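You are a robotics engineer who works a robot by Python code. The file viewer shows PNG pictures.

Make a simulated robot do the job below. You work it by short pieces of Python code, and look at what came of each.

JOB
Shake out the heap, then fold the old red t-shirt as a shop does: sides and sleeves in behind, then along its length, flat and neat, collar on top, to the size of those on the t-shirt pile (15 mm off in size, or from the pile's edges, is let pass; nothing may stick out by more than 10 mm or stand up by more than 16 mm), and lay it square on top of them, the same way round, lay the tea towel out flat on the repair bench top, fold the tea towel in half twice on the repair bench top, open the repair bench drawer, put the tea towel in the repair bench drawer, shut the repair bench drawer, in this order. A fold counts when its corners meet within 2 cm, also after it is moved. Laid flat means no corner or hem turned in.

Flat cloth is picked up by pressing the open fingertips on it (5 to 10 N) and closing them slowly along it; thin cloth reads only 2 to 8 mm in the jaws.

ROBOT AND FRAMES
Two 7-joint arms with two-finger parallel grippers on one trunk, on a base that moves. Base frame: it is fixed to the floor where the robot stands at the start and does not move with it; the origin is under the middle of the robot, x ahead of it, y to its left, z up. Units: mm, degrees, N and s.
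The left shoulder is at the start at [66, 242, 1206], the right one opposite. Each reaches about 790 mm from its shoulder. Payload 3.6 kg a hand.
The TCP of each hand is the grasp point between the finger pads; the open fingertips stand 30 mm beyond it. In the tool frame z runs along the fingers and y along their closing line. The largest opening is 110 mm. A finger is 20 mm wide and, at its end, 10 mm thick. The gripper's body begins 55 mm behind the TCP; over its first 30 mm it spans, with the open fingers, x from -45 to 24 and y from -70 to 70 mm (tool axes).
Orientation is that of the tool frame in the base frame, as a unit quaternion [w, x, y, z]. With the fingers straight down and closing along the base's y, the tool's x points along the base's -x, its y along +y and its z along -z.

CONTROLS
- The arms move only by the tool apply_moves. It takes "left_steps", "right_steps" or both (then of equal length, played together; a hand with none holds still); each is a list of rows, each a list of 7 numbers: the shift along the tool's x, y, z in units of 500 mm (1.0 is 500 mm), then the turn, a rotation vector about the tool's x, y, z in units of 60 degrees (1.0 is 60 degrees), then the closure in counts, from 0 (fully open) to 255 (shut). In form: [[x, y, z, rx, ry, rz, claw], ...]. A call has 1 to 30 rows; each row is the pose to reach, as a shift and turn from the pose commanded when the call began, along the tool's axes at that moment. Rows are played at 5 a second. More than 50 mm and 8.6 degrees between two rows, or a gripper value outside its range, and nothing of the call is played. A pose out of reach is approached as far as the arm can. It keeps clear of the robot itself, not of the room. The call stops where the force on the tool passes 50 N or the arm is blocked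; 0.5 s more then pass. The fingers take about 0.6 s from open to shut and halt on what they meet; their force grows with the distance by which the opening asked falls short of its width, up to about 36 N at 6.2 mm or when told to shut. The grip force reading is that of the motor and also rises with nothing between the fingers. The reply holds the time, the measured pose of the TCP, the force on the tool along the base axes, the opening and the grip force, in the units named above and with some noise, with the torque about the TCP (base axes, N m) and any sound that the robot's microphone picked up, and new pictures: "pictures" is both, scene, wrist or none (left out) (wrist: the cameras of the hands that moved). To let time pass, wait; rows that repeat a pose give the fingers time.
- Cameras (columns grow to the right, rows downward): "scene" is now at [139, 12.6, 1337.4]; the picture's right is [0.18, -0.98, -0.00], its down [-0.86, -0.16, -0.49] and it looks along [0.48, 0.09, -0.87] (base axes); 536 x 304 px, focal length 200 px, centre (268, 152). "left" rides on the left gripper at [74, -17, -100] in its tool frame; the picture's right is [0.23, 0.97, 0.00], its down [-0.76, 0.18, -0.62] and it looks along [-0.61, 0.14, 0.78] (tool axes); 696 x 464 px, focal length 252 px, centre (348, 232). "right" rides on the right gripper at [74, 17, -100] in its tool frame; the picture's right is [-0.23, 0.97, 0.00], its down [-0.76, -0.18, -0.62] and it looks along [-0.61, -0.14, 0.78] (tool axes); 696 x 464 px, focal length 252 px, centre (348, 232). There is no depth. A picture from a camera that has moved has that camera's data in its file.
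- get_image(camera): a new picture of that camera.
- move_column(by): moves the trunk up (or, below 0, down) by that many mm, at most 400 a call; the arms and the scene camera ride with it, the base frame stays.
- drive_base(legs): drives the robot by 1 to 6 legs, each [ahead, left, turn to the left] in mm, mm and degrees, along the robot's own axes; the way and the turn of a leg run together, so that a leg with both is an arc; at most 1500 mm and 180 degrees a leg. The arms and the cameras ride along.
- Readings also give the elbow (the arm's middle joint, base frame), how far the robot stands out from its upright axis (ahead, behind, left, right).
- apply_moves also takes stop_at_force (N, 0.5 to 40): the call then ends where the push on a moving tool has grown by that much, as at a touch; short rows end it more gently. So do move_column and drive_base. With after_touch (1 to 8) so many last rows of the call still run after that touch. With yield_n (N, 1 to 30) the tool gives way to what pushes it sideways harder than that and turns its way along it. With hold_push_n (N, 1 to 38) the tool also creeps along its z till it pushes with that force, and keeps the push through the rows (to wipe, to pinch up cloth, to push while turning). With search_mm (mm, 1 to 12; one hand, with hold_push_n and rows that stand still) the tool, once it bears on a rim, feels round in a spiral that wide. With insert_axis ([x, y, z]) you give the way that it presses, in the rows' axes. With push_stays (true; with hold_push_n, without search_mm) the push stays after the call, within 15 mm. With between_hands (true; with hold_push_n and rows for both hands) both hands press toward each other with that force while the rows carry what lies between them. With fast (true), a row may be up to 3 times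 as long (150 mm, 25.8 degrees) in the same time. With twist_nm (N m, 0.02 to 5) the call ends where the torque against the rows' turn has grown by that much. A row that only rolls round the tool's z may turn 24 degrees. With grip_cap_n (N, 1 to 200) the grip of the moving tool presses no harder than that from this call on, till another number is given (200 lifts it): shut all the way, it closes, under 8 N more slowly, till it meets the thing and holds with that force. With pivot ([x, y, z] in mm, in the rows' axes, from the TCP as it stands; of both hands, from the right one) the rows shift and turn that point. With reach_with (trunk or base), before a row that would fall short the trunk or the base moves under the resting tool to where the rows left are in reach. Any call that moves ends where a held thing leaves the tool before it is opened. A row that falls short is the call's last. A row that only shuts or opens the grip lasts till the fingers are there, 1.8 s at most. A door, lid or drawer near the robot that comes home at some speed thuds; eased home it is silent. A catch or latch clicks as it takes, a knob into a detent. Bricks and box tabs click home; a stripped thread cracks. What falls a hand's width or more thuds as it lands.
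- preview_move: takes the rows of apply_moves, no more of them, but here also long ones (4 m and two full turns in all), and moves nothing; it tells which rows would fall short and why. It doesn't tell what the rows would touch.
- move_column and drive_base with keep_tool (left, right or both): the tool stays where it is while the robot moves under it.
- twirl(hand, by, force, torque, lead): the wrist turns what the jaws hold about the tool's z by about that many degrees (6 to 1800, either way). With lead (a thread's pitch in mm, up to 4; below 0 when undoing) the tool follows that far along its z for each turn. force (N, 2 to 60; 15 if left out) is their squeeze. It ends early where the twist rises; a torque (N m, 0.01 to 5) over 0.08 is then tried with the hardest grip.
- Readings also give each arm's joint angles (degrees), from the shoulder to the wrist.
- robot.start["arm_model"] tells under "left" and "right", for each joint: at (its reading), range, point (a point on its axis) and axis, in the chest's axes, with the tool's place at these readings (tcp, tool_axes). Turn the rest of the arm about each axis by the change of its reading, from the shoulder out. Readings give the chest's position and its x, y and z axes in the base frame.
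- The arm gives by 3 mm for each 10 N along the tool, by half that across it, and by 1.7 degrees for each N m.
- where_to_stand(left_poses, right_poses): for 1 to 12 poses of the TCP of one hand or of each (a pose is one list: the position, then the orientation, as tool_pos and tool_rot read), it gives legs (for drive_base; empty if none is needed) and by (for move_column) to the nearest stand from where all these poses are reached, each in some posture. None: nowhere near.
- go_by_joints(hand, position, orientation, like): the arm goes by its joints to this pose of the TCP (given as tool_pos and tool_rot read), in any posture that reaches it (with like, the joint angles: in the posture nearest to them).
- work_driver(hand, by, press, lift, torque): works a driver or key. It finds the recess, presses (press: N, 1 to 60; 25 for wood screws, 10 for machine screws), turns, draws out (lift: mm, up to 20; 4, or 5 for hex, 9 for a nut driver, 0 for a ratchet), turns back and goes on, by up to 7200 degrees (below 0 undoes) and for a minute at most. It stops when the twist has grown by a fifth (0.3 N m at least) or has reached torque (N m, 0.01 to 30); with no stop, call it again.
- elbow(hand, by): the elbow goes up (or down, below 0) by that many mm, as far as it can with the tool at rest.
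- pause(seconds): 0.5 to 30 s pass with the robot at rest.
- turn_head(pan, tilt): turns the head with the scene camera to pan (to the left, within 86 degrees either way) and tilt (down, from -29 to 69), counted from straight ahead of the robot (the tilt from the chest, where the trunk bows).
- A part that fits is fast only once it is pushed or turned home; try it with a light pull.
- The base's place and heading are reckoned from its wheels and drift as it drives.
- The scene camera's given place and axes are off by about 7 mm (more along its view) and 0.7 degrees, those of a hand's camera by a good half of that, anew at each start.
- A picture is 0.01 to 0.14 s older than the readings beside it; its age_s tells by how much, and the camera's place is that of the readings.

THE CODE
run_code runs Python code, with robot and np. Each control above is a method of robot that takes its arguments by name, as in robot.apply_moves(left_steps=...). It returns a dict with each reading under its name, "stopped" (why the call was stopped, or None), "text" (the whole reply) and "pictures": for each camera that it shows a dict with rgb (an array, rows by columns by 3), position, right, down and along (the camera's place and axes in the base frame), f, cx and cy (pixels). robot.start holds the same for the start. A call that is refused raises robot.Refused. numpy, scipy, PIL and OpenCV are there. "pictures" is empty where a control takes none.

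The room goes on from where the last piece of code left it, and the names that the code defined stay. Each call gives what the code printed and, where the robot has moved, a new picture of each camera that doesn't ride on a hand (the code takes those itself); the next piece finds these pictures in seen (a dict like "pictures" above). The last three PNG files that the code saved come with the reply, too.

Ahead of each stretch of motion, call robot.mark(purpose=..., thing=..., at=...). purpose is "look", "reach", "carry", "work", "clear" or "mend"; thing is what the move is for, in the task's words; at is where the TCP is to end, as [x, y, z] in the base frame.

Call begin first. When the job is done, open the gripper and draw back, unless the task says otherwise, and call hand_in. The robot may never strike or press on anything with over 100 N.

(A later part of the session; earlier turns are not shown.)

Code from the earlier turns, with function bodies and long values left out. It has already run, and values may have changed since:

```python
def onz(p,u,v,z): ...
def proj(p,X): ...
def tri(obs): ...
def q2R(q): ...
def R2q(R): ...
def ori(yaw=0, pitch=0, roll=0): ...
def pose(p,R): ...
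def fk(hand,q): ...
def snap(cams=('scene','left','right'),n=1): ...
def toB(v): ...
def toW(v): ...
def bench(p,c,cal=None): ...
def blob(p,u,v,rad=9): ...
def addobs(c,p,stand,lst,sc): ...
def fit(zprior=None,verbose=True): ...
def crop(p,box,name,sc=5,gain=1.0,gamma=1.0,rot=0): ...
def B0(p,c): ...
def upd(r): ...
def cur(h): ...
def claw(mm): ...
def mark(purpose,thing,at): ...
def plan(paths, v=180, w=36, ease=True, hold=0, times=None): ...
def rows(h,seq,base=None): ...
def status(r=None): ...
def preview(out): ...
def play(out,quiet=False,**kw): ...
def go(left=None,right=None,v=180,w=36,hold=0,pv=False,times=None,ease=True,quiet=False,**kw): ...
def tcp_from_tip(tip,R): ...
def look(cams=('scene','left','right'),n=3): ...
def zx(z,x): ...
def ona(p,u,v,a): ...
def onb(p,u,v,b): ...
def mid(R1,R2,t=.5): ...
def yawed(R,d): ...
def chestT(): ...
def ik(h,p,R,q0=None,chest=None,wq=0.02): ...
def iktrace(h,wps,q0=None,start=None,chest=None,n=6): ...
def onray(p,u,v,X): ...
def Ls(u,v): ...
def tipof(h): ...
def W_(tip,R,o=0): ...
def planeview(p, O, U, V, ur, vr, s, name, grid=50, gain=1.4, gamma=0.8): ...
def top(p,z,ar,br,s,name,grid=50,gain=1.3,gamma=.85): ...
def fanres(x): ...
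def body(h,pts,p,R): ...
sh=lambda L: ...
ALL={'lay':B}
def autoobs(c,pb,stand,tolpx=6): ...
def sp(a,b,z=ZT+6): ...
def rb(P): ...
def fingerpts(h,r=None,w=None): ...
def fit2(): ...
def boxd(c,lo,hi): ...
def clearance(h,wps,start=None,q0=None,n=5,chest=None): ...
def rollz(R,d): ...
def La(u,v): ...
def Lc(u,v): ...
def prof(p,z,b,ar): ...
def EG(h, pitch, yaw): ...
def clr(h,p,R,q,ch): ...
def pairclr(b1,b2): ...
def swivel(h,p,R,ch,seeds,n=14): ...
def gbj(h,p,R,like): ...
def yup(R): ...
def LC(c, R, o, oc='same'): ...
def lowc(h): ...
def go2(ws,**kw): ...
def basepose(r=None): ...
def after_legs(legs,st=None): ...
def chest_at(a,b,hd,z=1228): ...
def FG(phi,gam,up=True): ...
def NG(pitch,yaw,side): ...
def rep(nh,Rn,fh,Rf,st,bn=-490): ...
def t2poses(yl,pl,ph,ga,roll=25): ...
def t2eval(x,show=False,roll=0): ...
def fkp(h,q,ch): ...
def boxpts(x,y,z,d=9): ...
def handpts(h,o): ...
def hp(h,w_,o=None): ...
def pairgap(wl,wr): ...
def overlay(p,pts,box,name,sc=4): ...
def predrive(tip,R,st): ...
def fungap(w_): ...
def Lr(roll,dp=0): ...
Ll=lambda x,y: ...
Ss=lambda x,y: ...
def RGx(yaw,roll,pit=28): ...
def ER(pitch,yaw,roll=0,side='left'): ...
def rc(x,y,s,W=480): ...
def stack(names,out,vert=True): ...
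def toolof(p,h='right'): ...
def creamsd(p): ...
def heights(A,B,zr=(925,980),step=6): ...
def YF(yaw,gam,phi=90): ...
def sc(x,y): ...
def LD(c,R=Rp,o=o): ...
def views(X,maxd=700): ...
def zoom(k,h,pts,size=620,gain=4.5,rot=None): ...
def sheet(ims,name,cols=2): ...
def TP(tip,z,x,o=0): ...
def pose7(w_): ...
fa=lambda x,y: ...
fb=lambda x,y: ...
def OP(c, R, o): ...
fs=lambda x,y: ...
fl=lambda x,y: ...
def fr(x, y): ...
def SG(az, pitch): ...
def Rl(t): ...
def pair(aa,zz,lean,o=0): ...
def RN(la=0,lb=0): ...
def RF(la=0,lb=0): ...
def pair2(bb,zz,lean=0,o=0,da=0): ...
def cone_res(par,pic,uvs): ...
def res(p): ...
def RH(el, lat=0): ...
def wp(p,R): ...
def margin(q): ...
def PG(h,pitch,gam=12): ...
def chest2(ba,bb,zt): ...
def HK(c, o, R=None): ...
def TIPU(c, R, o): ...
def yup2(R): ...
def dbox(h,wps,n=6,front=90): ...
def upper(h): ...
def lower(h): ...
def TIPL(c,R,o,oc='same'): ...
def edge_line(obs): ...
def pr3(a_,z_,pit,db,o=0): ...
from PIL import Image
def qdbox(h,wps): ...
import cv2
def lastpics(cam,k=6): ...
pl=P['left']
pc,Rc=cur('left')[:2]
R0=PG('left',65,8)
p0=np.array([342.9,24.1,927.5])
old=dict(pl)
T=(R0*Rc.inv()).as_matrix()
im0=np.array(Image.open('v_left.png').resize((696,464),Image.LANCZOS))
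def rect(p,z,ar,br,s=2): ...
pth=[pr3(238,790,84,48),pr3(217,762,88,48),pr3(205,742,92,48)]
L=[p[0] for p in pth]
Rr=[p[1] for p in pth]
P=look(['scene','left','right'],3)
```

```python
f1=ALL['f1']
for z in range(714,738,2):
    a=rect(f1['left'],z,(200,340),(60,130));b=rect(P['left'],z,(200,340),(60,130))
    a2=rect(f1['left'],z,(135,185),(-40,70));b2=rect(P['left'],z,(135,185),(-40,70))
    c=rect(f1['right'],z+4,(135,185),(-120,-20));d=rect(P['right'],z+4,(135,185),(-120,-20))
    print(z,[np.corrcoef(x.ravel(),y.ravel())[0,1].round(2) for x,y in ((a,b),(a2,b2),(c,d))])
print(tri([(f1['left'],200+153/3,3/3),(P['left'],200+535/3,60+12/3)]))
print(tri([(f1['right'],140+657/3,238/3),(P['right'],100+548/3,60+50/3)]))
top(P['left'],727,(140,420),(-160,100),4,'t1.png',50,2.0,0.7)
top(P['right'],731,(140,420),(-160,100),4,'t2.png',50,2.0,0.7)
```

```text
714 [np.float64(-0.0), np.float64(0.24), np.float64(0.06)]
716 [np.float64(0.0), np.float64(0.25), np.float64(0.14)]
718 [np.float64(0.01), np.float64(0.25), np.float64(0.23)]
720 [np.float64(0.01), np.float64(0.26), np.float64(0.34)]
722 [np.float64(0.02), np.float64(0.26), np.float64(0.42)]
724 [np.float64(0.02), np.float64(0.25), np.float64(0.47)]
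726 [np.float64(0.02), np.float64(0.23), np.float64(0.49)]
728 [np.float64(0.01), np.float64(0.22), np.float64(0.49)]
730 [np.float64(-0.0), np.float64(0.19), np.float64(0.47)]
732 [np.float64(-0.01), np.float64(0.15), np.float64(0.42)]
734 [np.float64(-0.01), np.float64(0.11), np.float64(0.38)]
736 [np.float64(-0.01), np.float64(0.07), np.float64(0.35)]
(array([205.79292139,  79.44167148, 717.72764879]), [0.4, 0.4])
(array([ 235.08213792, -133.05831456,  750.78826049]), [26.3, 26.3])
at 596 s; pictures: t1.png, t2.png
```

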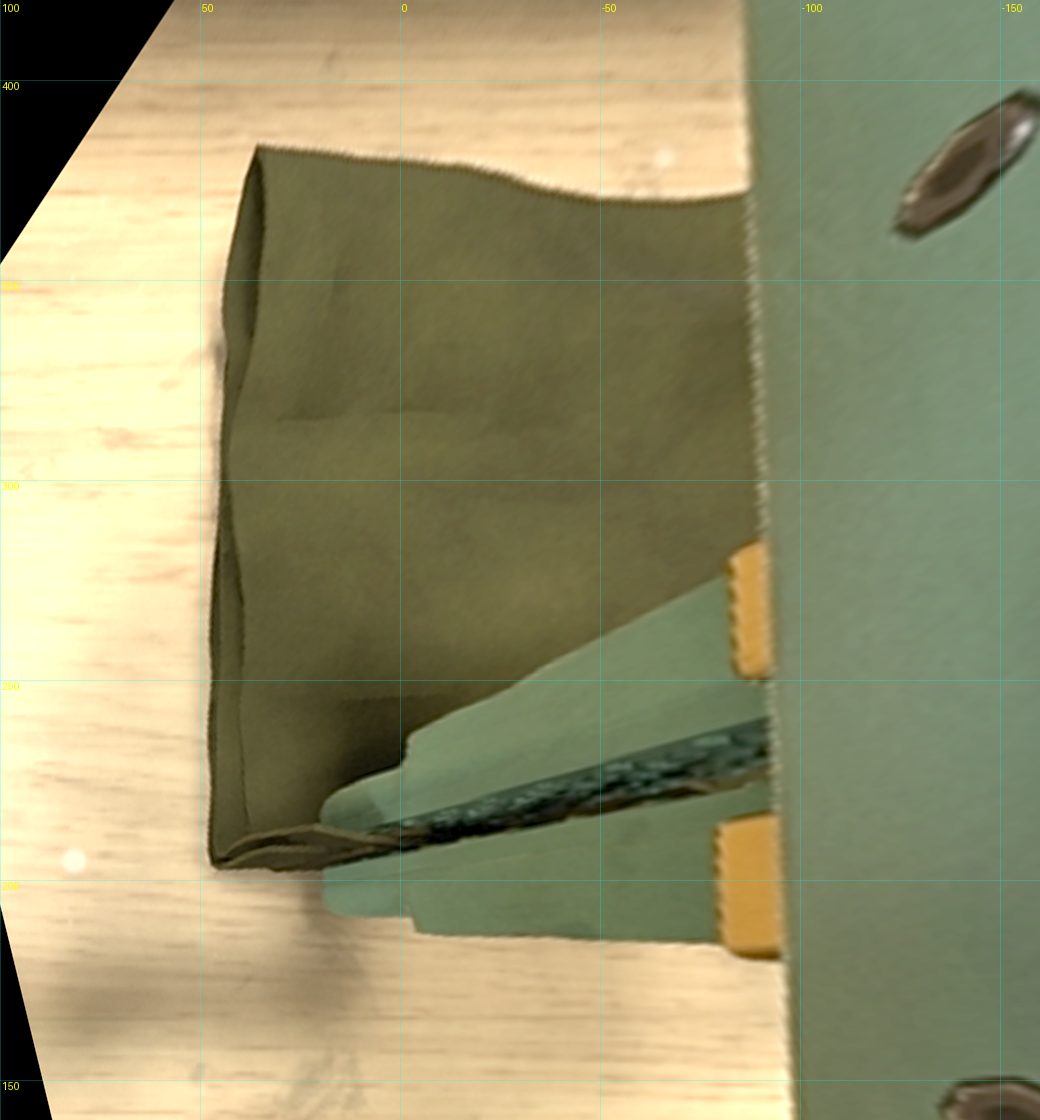

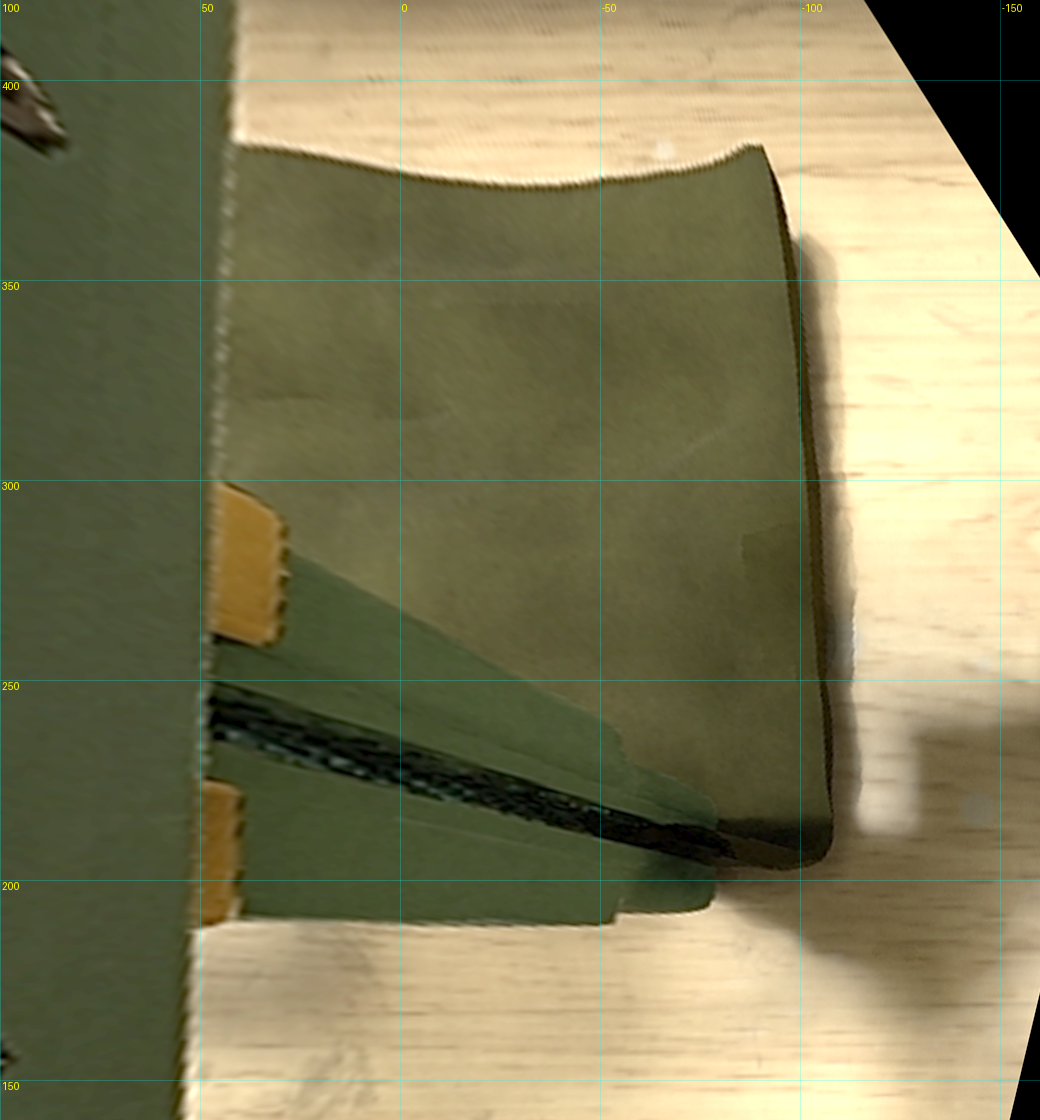

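```python
pth=[pr3(186,740,99,48)]
L=[p[0] for p in pth];Rr=[p[1] for p in pth]
print(qdbox('left',L),qdbox('right',Rr))
ok=go(left=L,right=Rr,v=40,w=20,pv=True,quiet=True)
if 'every row is in reach' in ok['text']:
    mark('carry','tea towel',L[-1][0])
    r=go(left=L,right=Rr,v=40,w=20)
P=look(['scene','left','right'],3);ALL['f3']=P
crop(P['left'],(250,80,550,280),'c2.png',sc=4,gain=2.0,gamma=0.7)
crop(P['right'],(150,80,450,280),'c3.png',sc=4,gain=2.0,gamma=0.7)
top(P['left'],727,(140,420),(-160,100),4,'t1.png',50,2.0,0.7)
```

```text
['9'] ['9']
rows 3
PREVIEW every row is in reach
left [190.5  24.  769.3] z [-0.15 -0.14 -0.98] x [-0.02  0.99 -0.14] F [-0.5  0.5  0.2] w 4.3 g 12.9 elb [-14. 217. 916.] q [  58.   22.  -48.   83.  105. -129.    0.]
right [189.5 -86.8 774.9] z [-0.15  0.21 -0.97] x [-0.03 -0.98 -0.21] F [-0.4  0.6 -0.4] w 4.1 g 36.0 elb [  67. -363. 1032.] q [  89.    5.  -98.   66. -108.   82.  126.]
stopped: None clock 597.1 chest [-256. -123. 1114.] []
at 597 s; pictures: scene, c2.png, c3.png, t1.png
```

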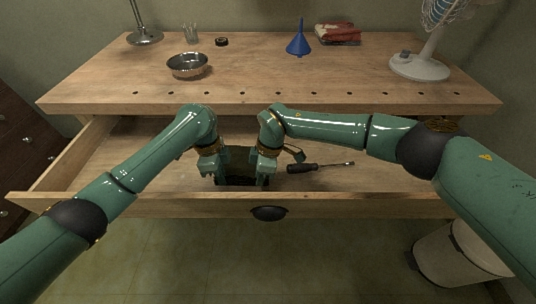

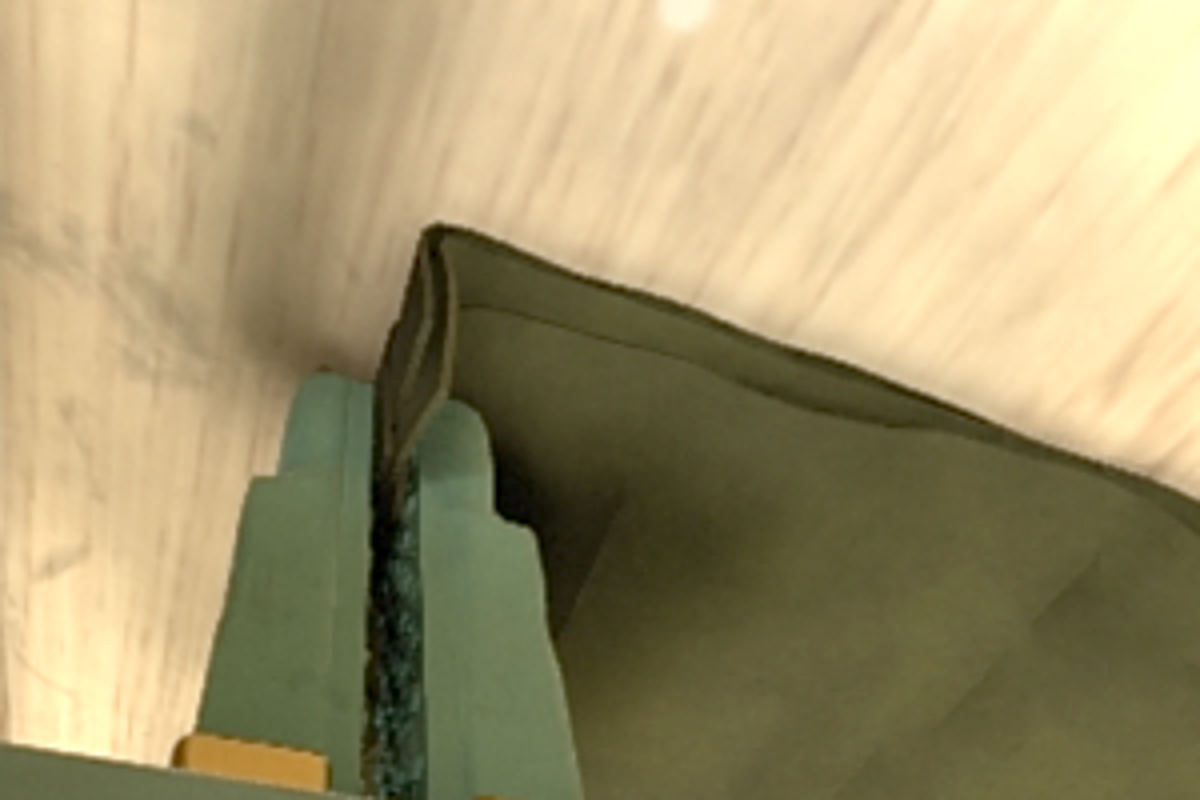

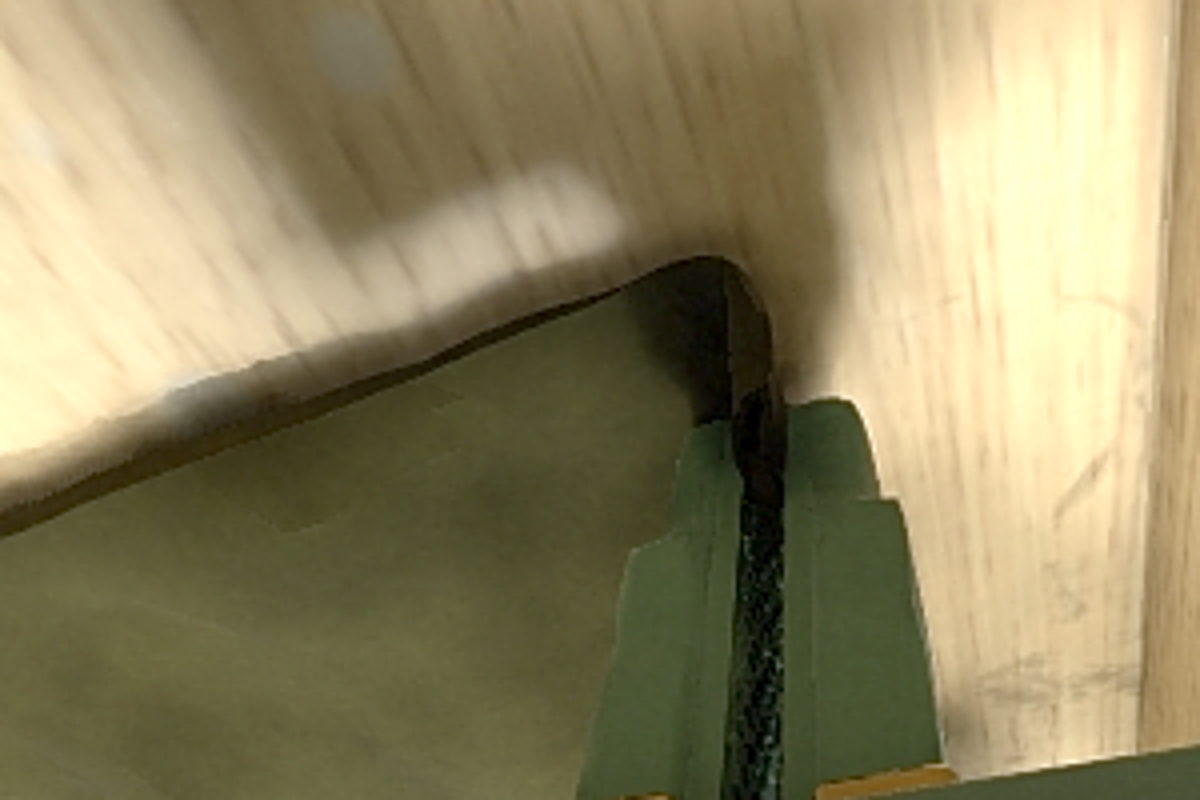

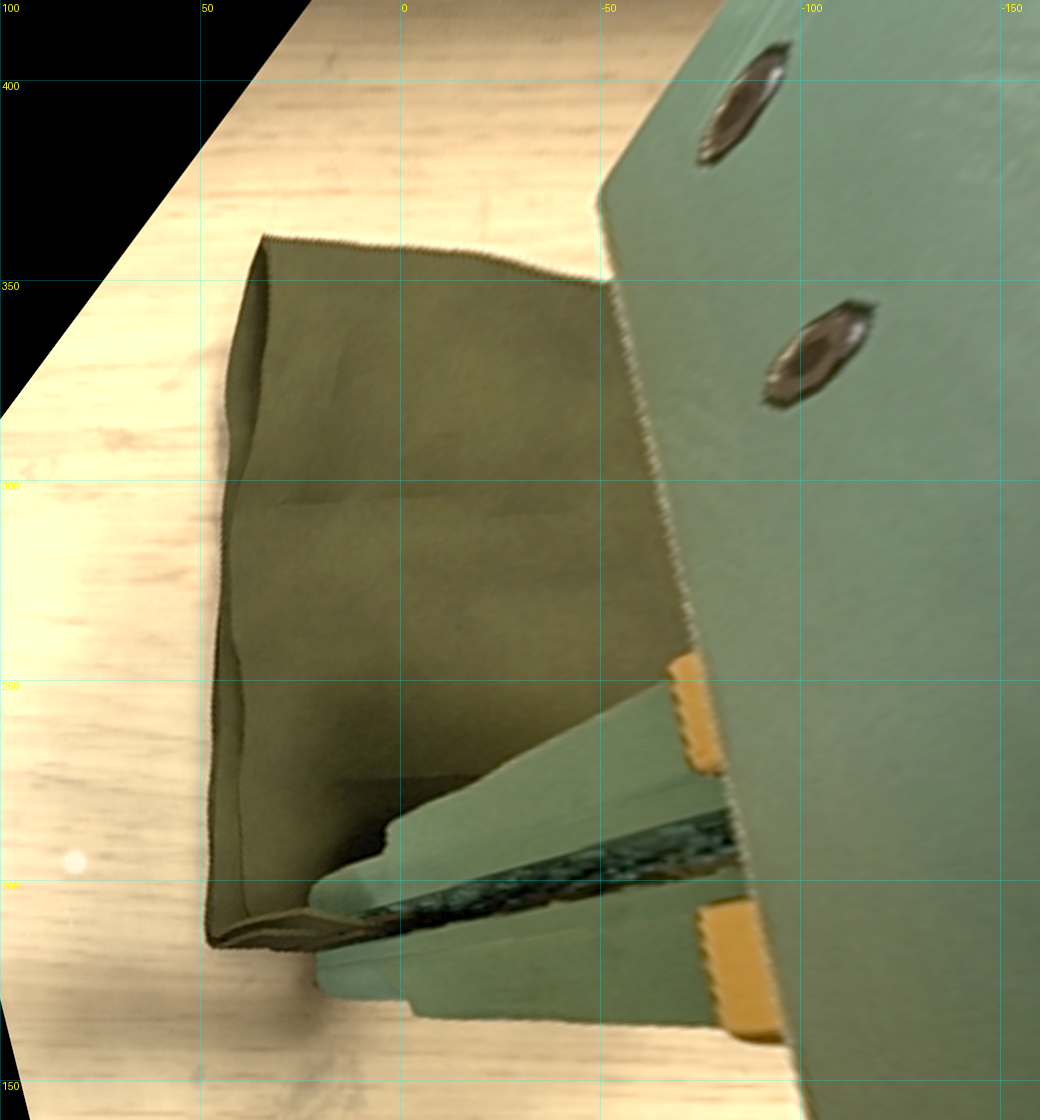

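```python
pth=[pr3(186,740,99,48,22),pr3(186,746,99,48,50),pr3(188,760,97,48,50)]
L=[p[0] for p in pth];Rr=[p[1] for p in pth]
mark('clear','tea towel',L[-1][0])
r=go(left=L,right=Rr,times=[0.4,0.4,0.6],ease=False)
P=look(['scene','left','right'],3);ALL['f4']=P
crop(P['left'],(200,60,600,320),'c2.png',sc=3,gain=2.0,gamma=0.7)
crop(P['right'],(100,60,500,320),'c3.png',sc=3,gain=2.0,gamma=0.7)
top(P['left'],727,(120,400),(-160,100),4,'t1.png',50,2.0,0.7)
```

```text
left [192.6  24.4 789.6] z [-0.13 -0.14 -0.98] x [-0.01  0.99 -0.14] F [-0.8  0.7  0. ] w 50.4 g 0.1 elb [-10. 225. 925.] q [  60.   24.  -48.   86.  107. -131.    2.]
right [190.  -87.4 794.2] z [-0.12  0.21 -0.97] x [-0.03 -0.98 -0.21] F [-0.6  0.6 -0.7] w 50.0 g 0.1 elb [  70. -371. 1044.] q [  91.    7.  -98.   71. -110.   83.  130.]
stopped: None clock 599.1 chest [-256. -123. 1114.] []
at 599 s; pictures: scene, c2.png, c3.png, t1.png
```

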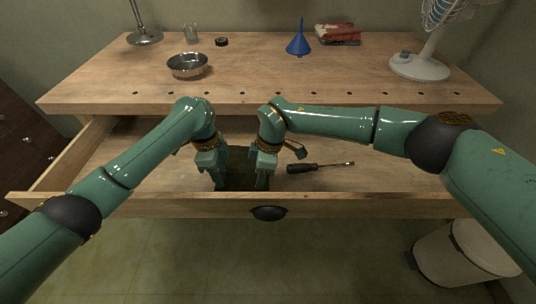

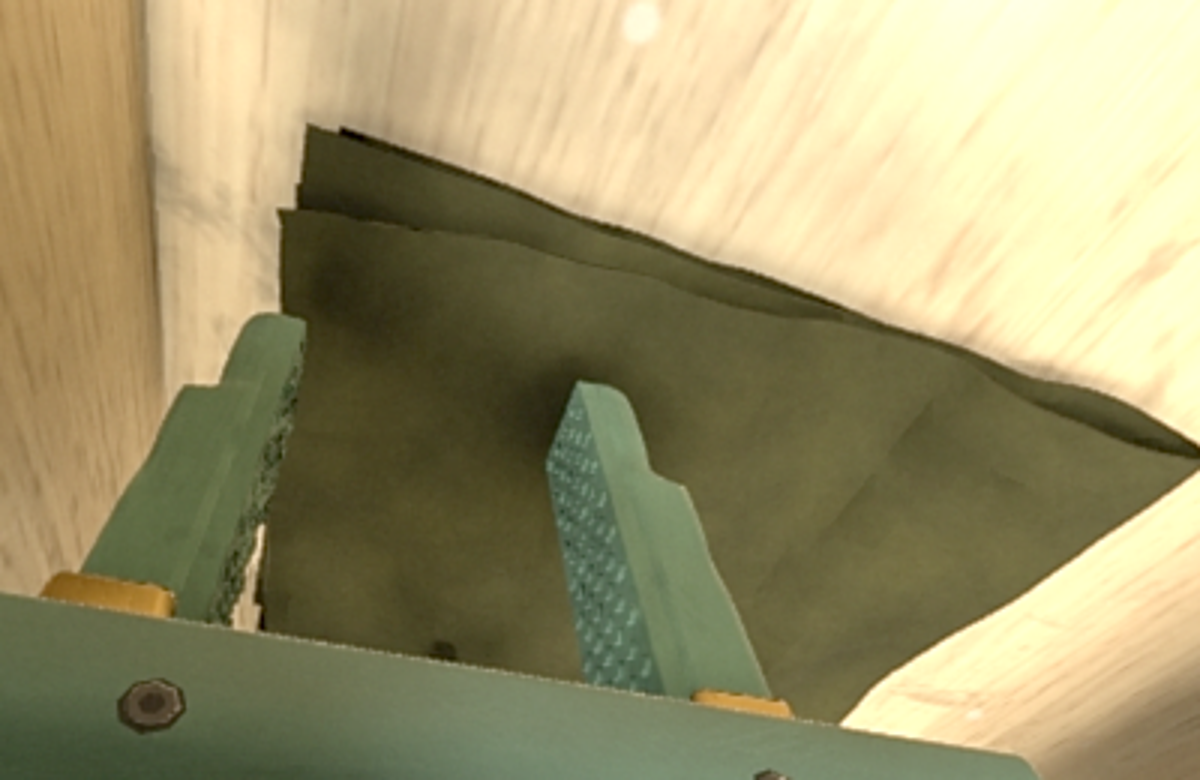

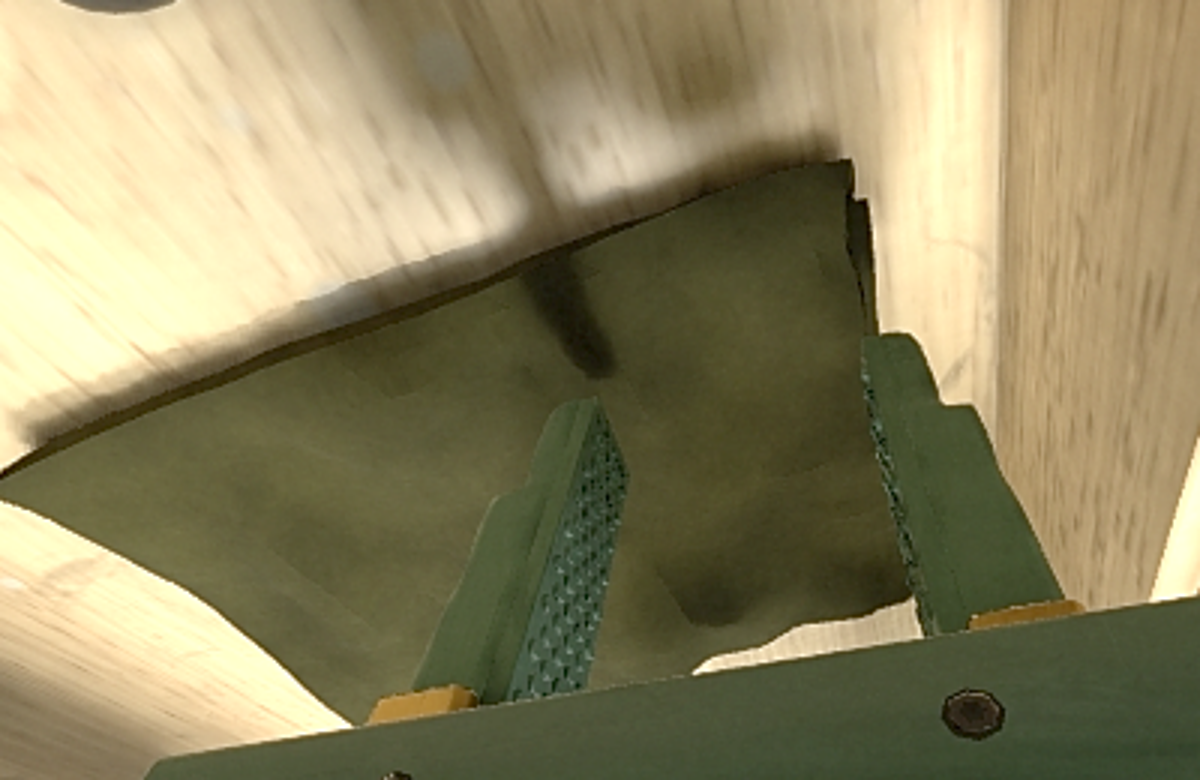

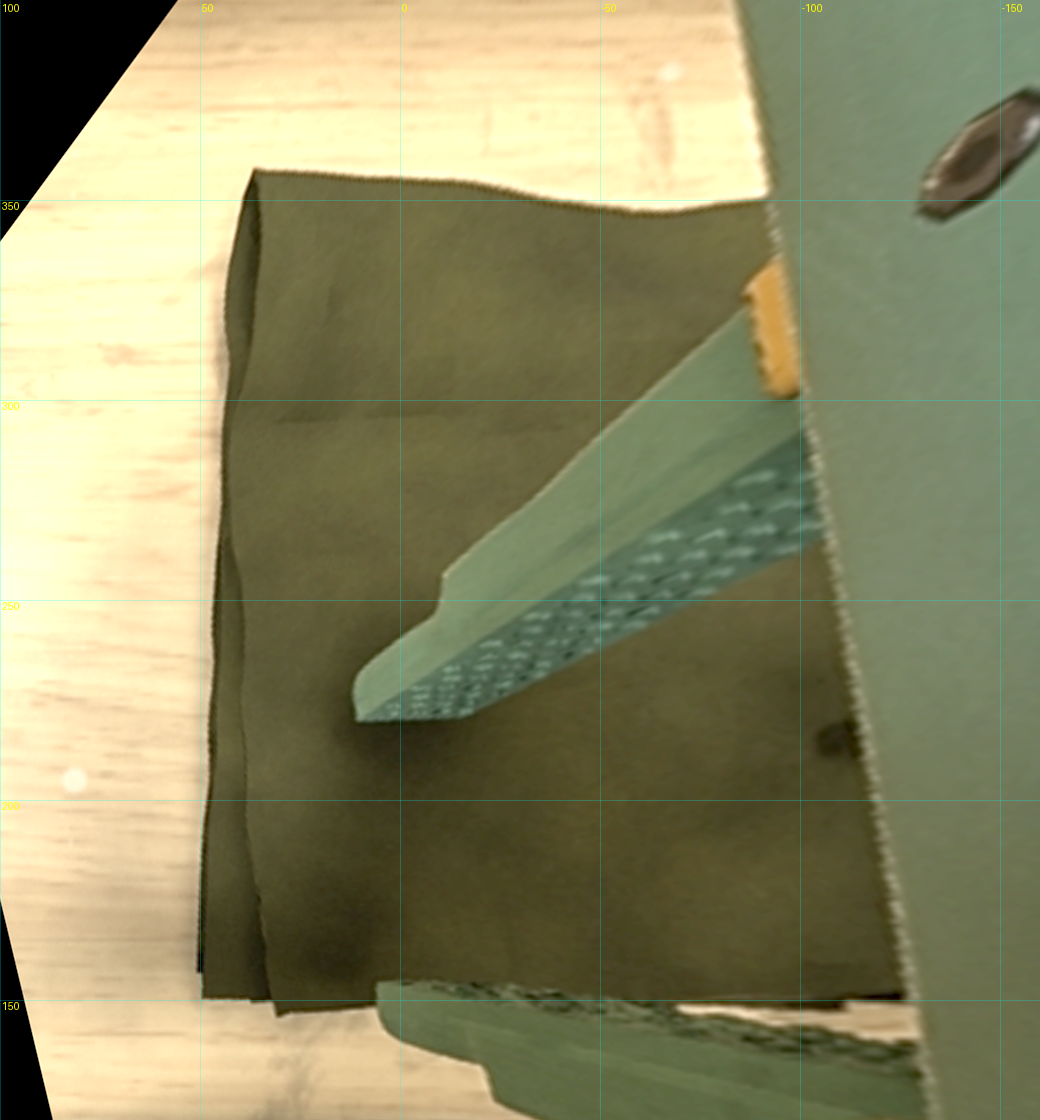

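```python
w1=W_(np.array([205,-100,860.]),PG('right',90,12),60)
print(qdbox('right',[w1]))
mark('clear','tea towel',w1[0])
r=go(right=[w1],v=140)
P=look(['scene','left','right'],4);ALL['f5']=P
top(P['right'],731,(120,400),(-160,100),4,'t2.png',50,2.0,0.7)
crop(P['left'],(280,85,360,145),'c2.png',sc=14,gain=2.6,gamma=0.7)
u,v=proj(P['right'],np.array([150,48,733.]))[:2];print(u,v)
crop(P['right'],(int(u)-50,int(v)-40,int(u)+30,int(v)+20),'c3.png',sc=14,gain=2.6,gamma=0.7)
```

```text
['36']
left [192.6  24.2 789.4] z [-0.13 -0.14 -0.98] x [-0.01  0.99 -0.14] F [-0.7  0.7  0. ] w 50.4 g 0.2 elb [-10. 225. 925.] q [  60.   24.  -48.   86.  107. -131.    2.]
right [ 204.8 -105.6  890.1] z [ 0.    0.21 -0.98] x [ 0.   -0.98 -0.21] F [-0.2  0.5 -0.5] w 60.1 g 0.1 elb [  75. -402. 1104.] q [ 102.   13.  -95.   82. -111.   87.  133.]
stopped: None clock 600.2 chest [-256. -123. 1114.] []
408.4163426912027 204.3609378440023
at 600 s; pictures: scene, t2.png, c2.png, c3.png
```

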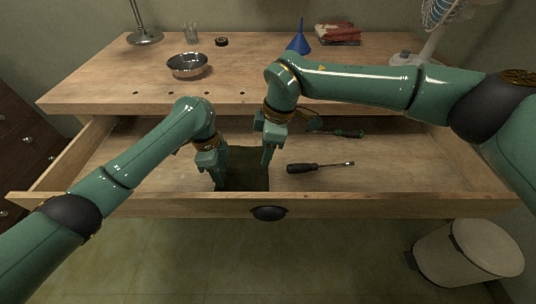

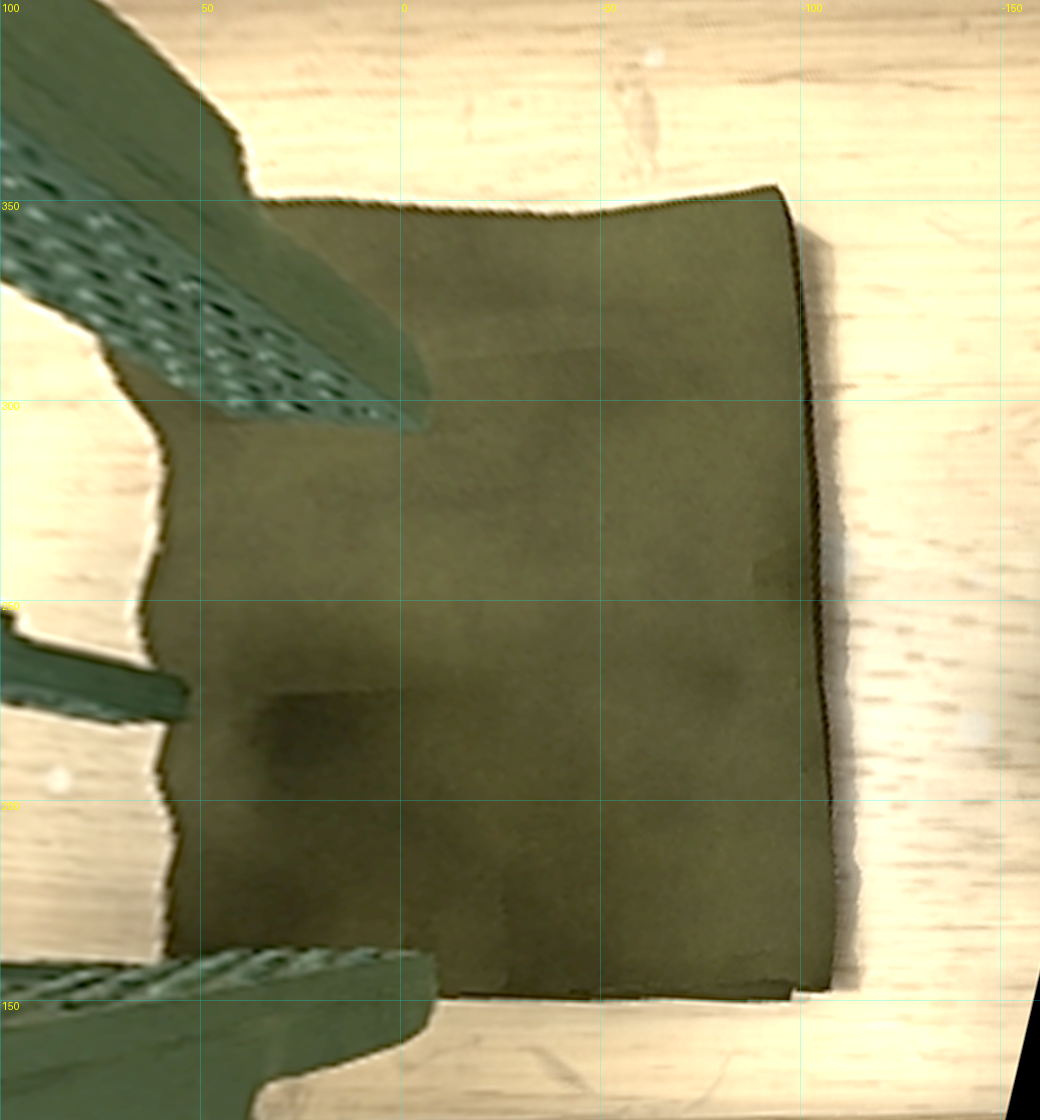

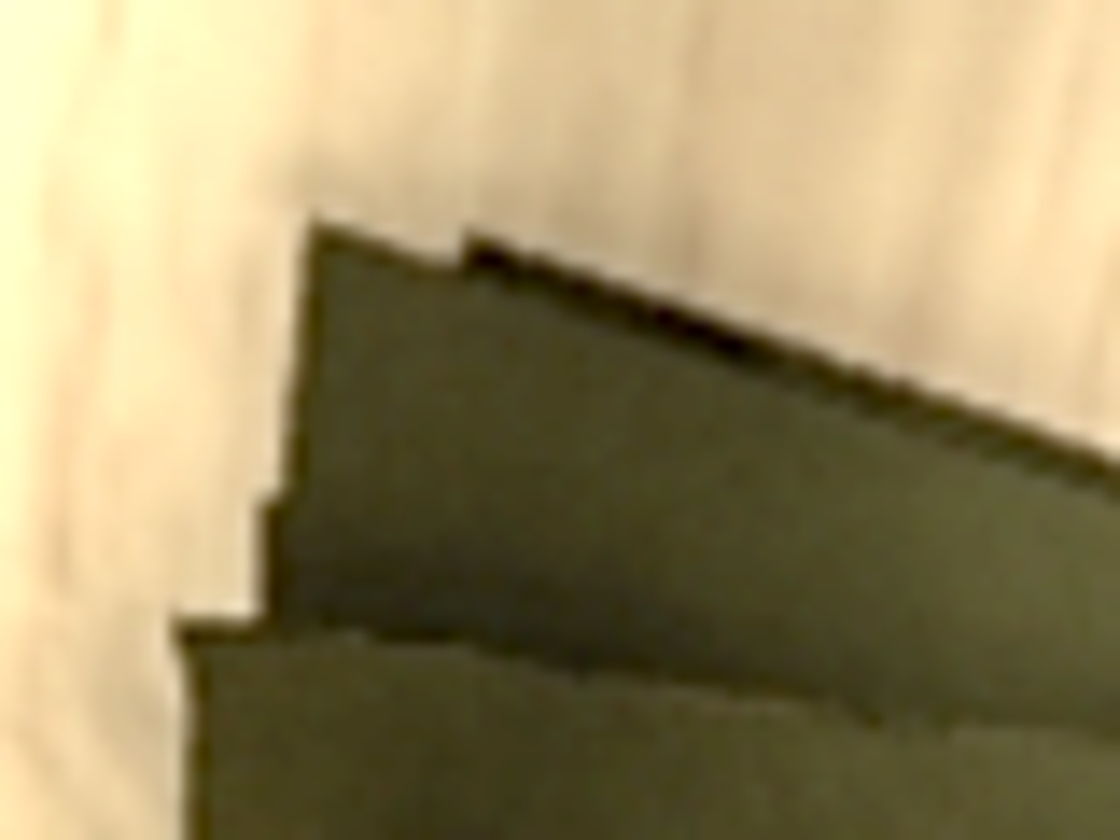

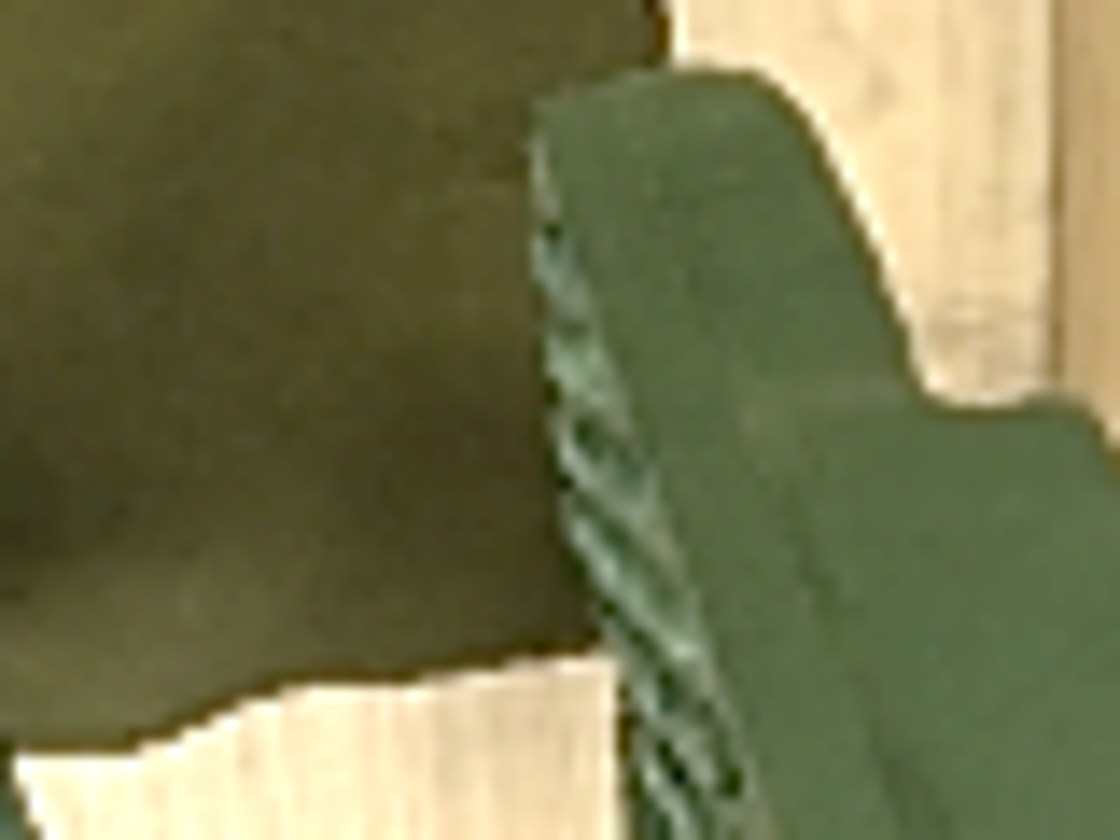

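```python
crop(P['left'],(490,150,630,240),'c2.png',sc=9,gain=2.6,gamma=0.7)
crop(ALL['f2']['left'],(500,160,660,250),'c3.png',sc=8,gain=2.6,gamma=0.7)
crop(ALL['f1']['left'],(380,90,480,150),'c1.png',sc=12,gain=2.6,gamma=0.7)
print(np.round(P['left']['position']))
```

```text
[188. 109. 878.]
at 600 s; pictures: c2.png, c3.png, c1.png
```

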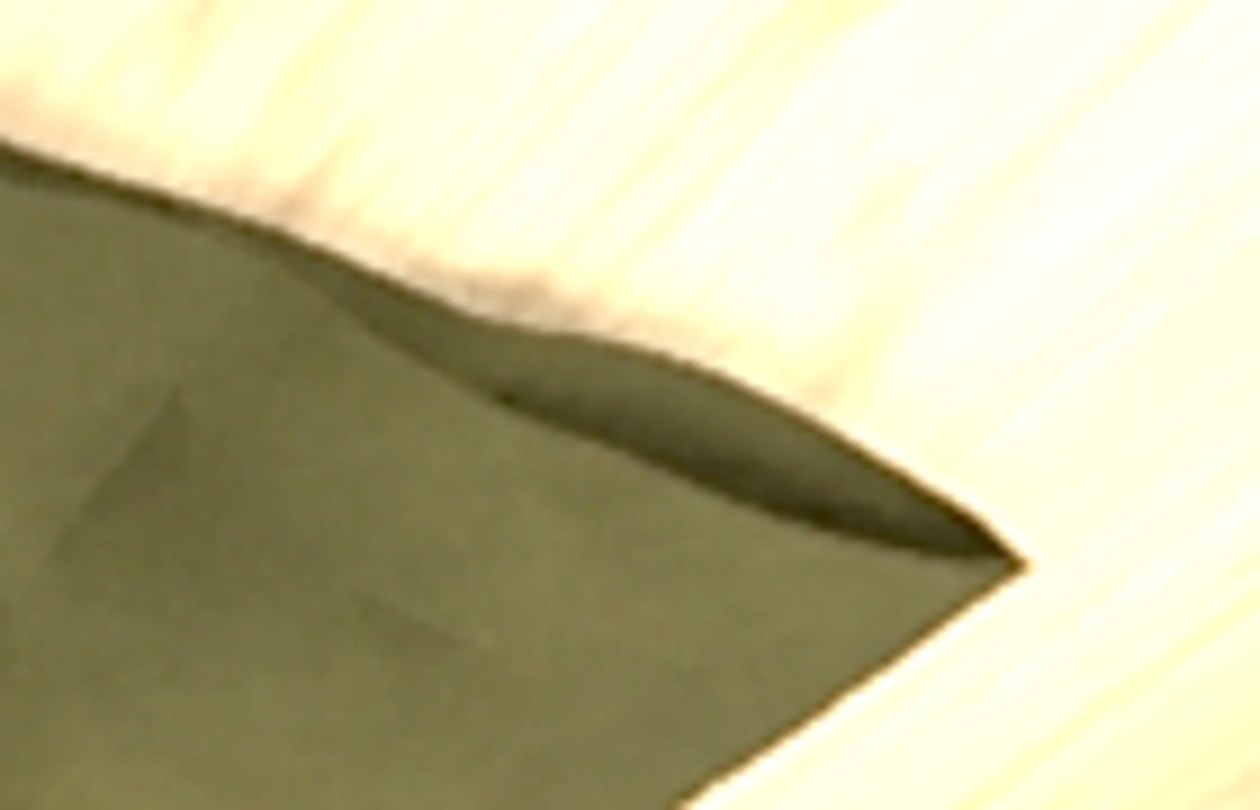

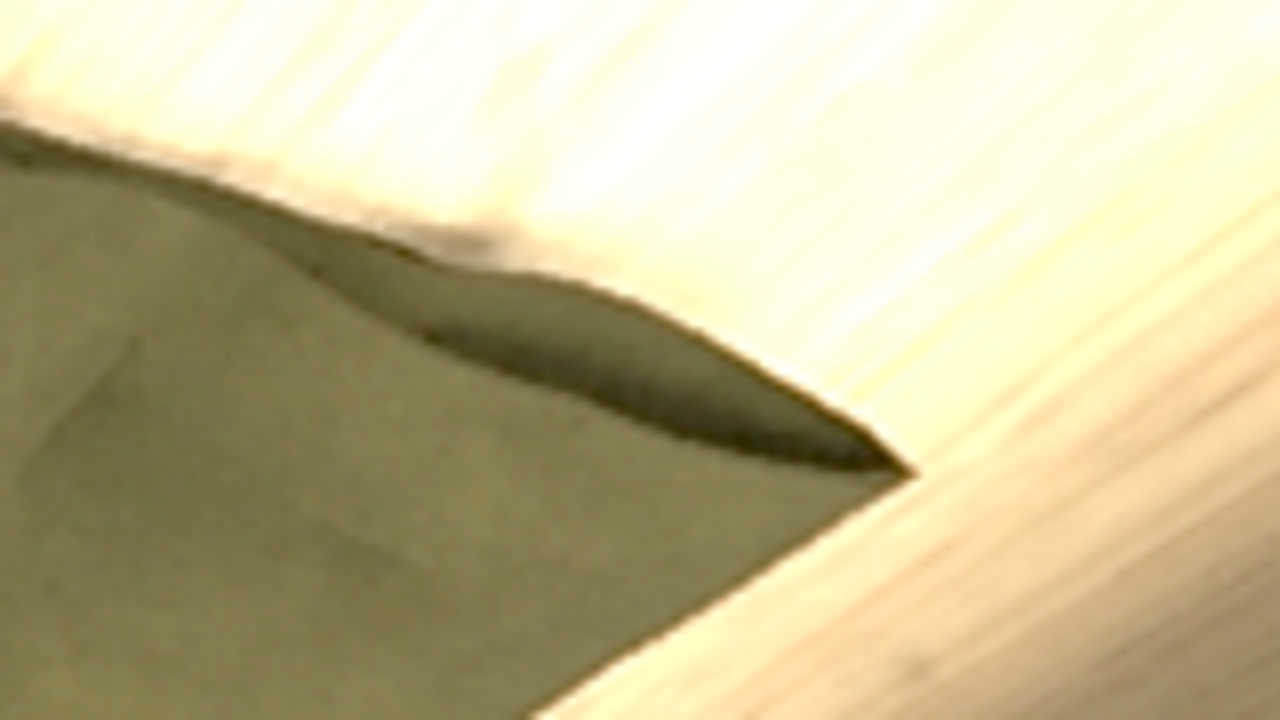

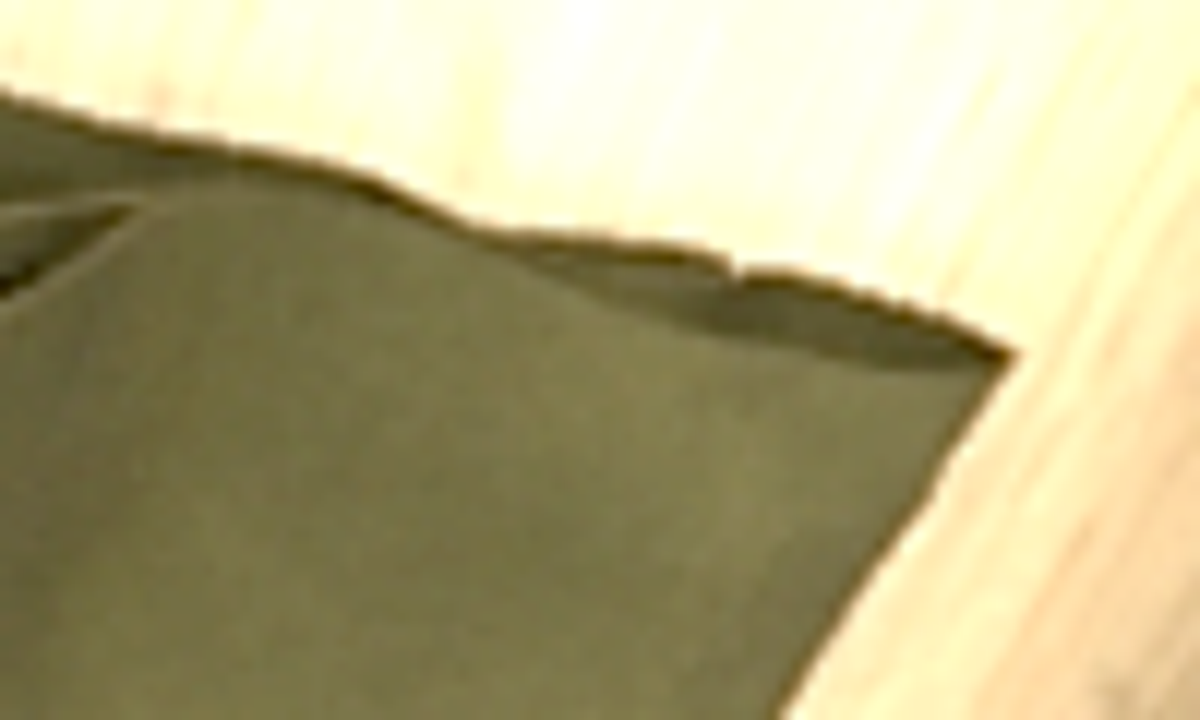

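```python
Rv=PG('left',90,0)
wa=W_(np.array([199,25,744.]),Rv,78);wb=W_(np.array([201,26,736.]),Rv,78);wc=W_(np.array([203,28,727.]),Rv,78);wd=W_(np.array([203,28,720.]),Rv,78)
print(qdbox('left',[wa,wb,wc,wd]))
ok=go(left=[wa,wb,wc,wd],v=60,pv=True,quiet=True)
if 'every row is in reach' in ok['text']:
    mark('work','tea towel',wc[0])
    r=go(left=[wa],v=50,w=25)
    P=look(['left'],4);ALL['f6']=P
    top(P['left'],727,(120,260),(-40,100),7,'t1.png',10,2.4,0.7)
    print(np.round(P['left']['position']))
```

```text
['7', '6', '7', '9']
rows 5
PREVIEW every row is in reach
left [198.6  24.3 773.8] z [ 0.  0. -1.] x [-0.  1.  0.] F [-0.6  0.7 -0.1] w 78.4 g 0.1 elb [-13. 217. 918.] q [  59.   22.  -52.   89.   95. -130.    4.]
right [ 204.4 -105.5  889.9] z [ 0.    0.2  -0.98] x [ 0.   -0.98 -0.2 ] F [-0.2  0.8 -0.3] w 60.1 g 0.0 elb [  75. -402. 1104.] q [ 102.   12.  -95.   82. -111.   87.  133.]
stopped: None clock 601.3 chest [-256. -123. 1114.] []
[183.  96. 873.]
at 601 s; pictures: scene, t1.png
```

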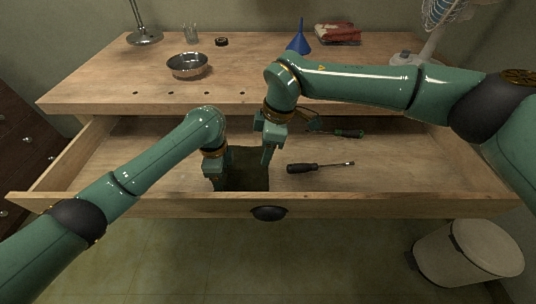

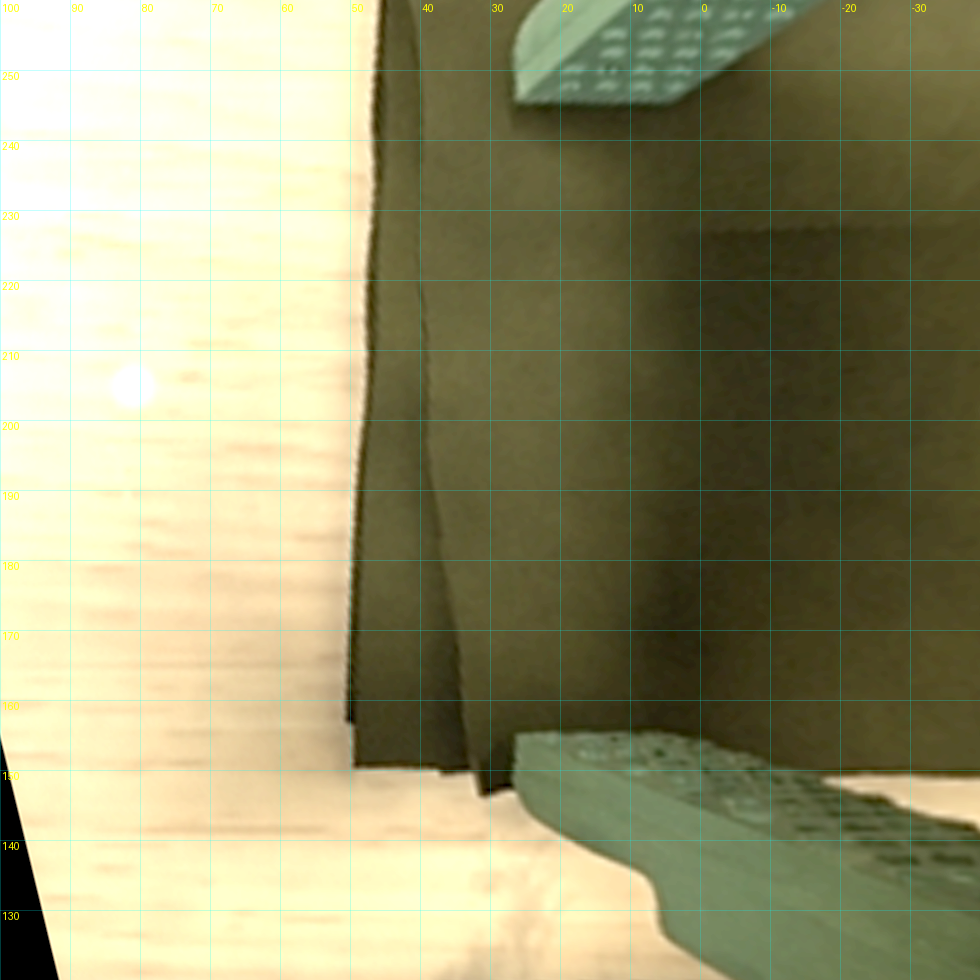

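```python
wb=W_(np.array([201,22,736.]),Rv,78);wc=W_(np.array([203,24,728.]),Rv,78);wd=W_(np.array([203,24,719.]),Rv,78)
r=go(left=[wb,wc,wd],times=[0.4,0.4,0.8],ease=False,stop_at_force=3)
P=look(['left'],4);ALL['f7']=P
top(P['left'],727,(120,260),(-40,100),7,'t1.png',10,2.4,0.7)
print(np.round(P['left']['position']),tipof('left'))
```

```text
left [203.1  24.  756.7] z [ 0.  0. -1.] x [-0.  1.  0.] F [-0.3  0.4  1.5] w 78.4 g 0.1 elb [-17. 209. 908.] q [  57.   21.  -50.   86.   91. -127.   -0.]
right [ 204.1 -105.4  890. ] z [ 0.    0.2  -0.98] x [ 0.   -0.98 -0.2 ] F [-0.2  0.6 -0.6] w 60.1 g 0.0 elb [  75. -402. 1104.] q [ 102.   13.  -95.   82. -111.   87.  133.]
stopped: stopped in row 7 (left hand): the force on the tool changed by as much as was asked; the commanded pose now lies on the row's line, as far along as the tool got clock 603.1 chest [-257. -123. 1114.] []
[187.  95. 855.] [203.07523824  24.08406707 726.70012   ]
at 603 s; pictures: scene, t1.png
```

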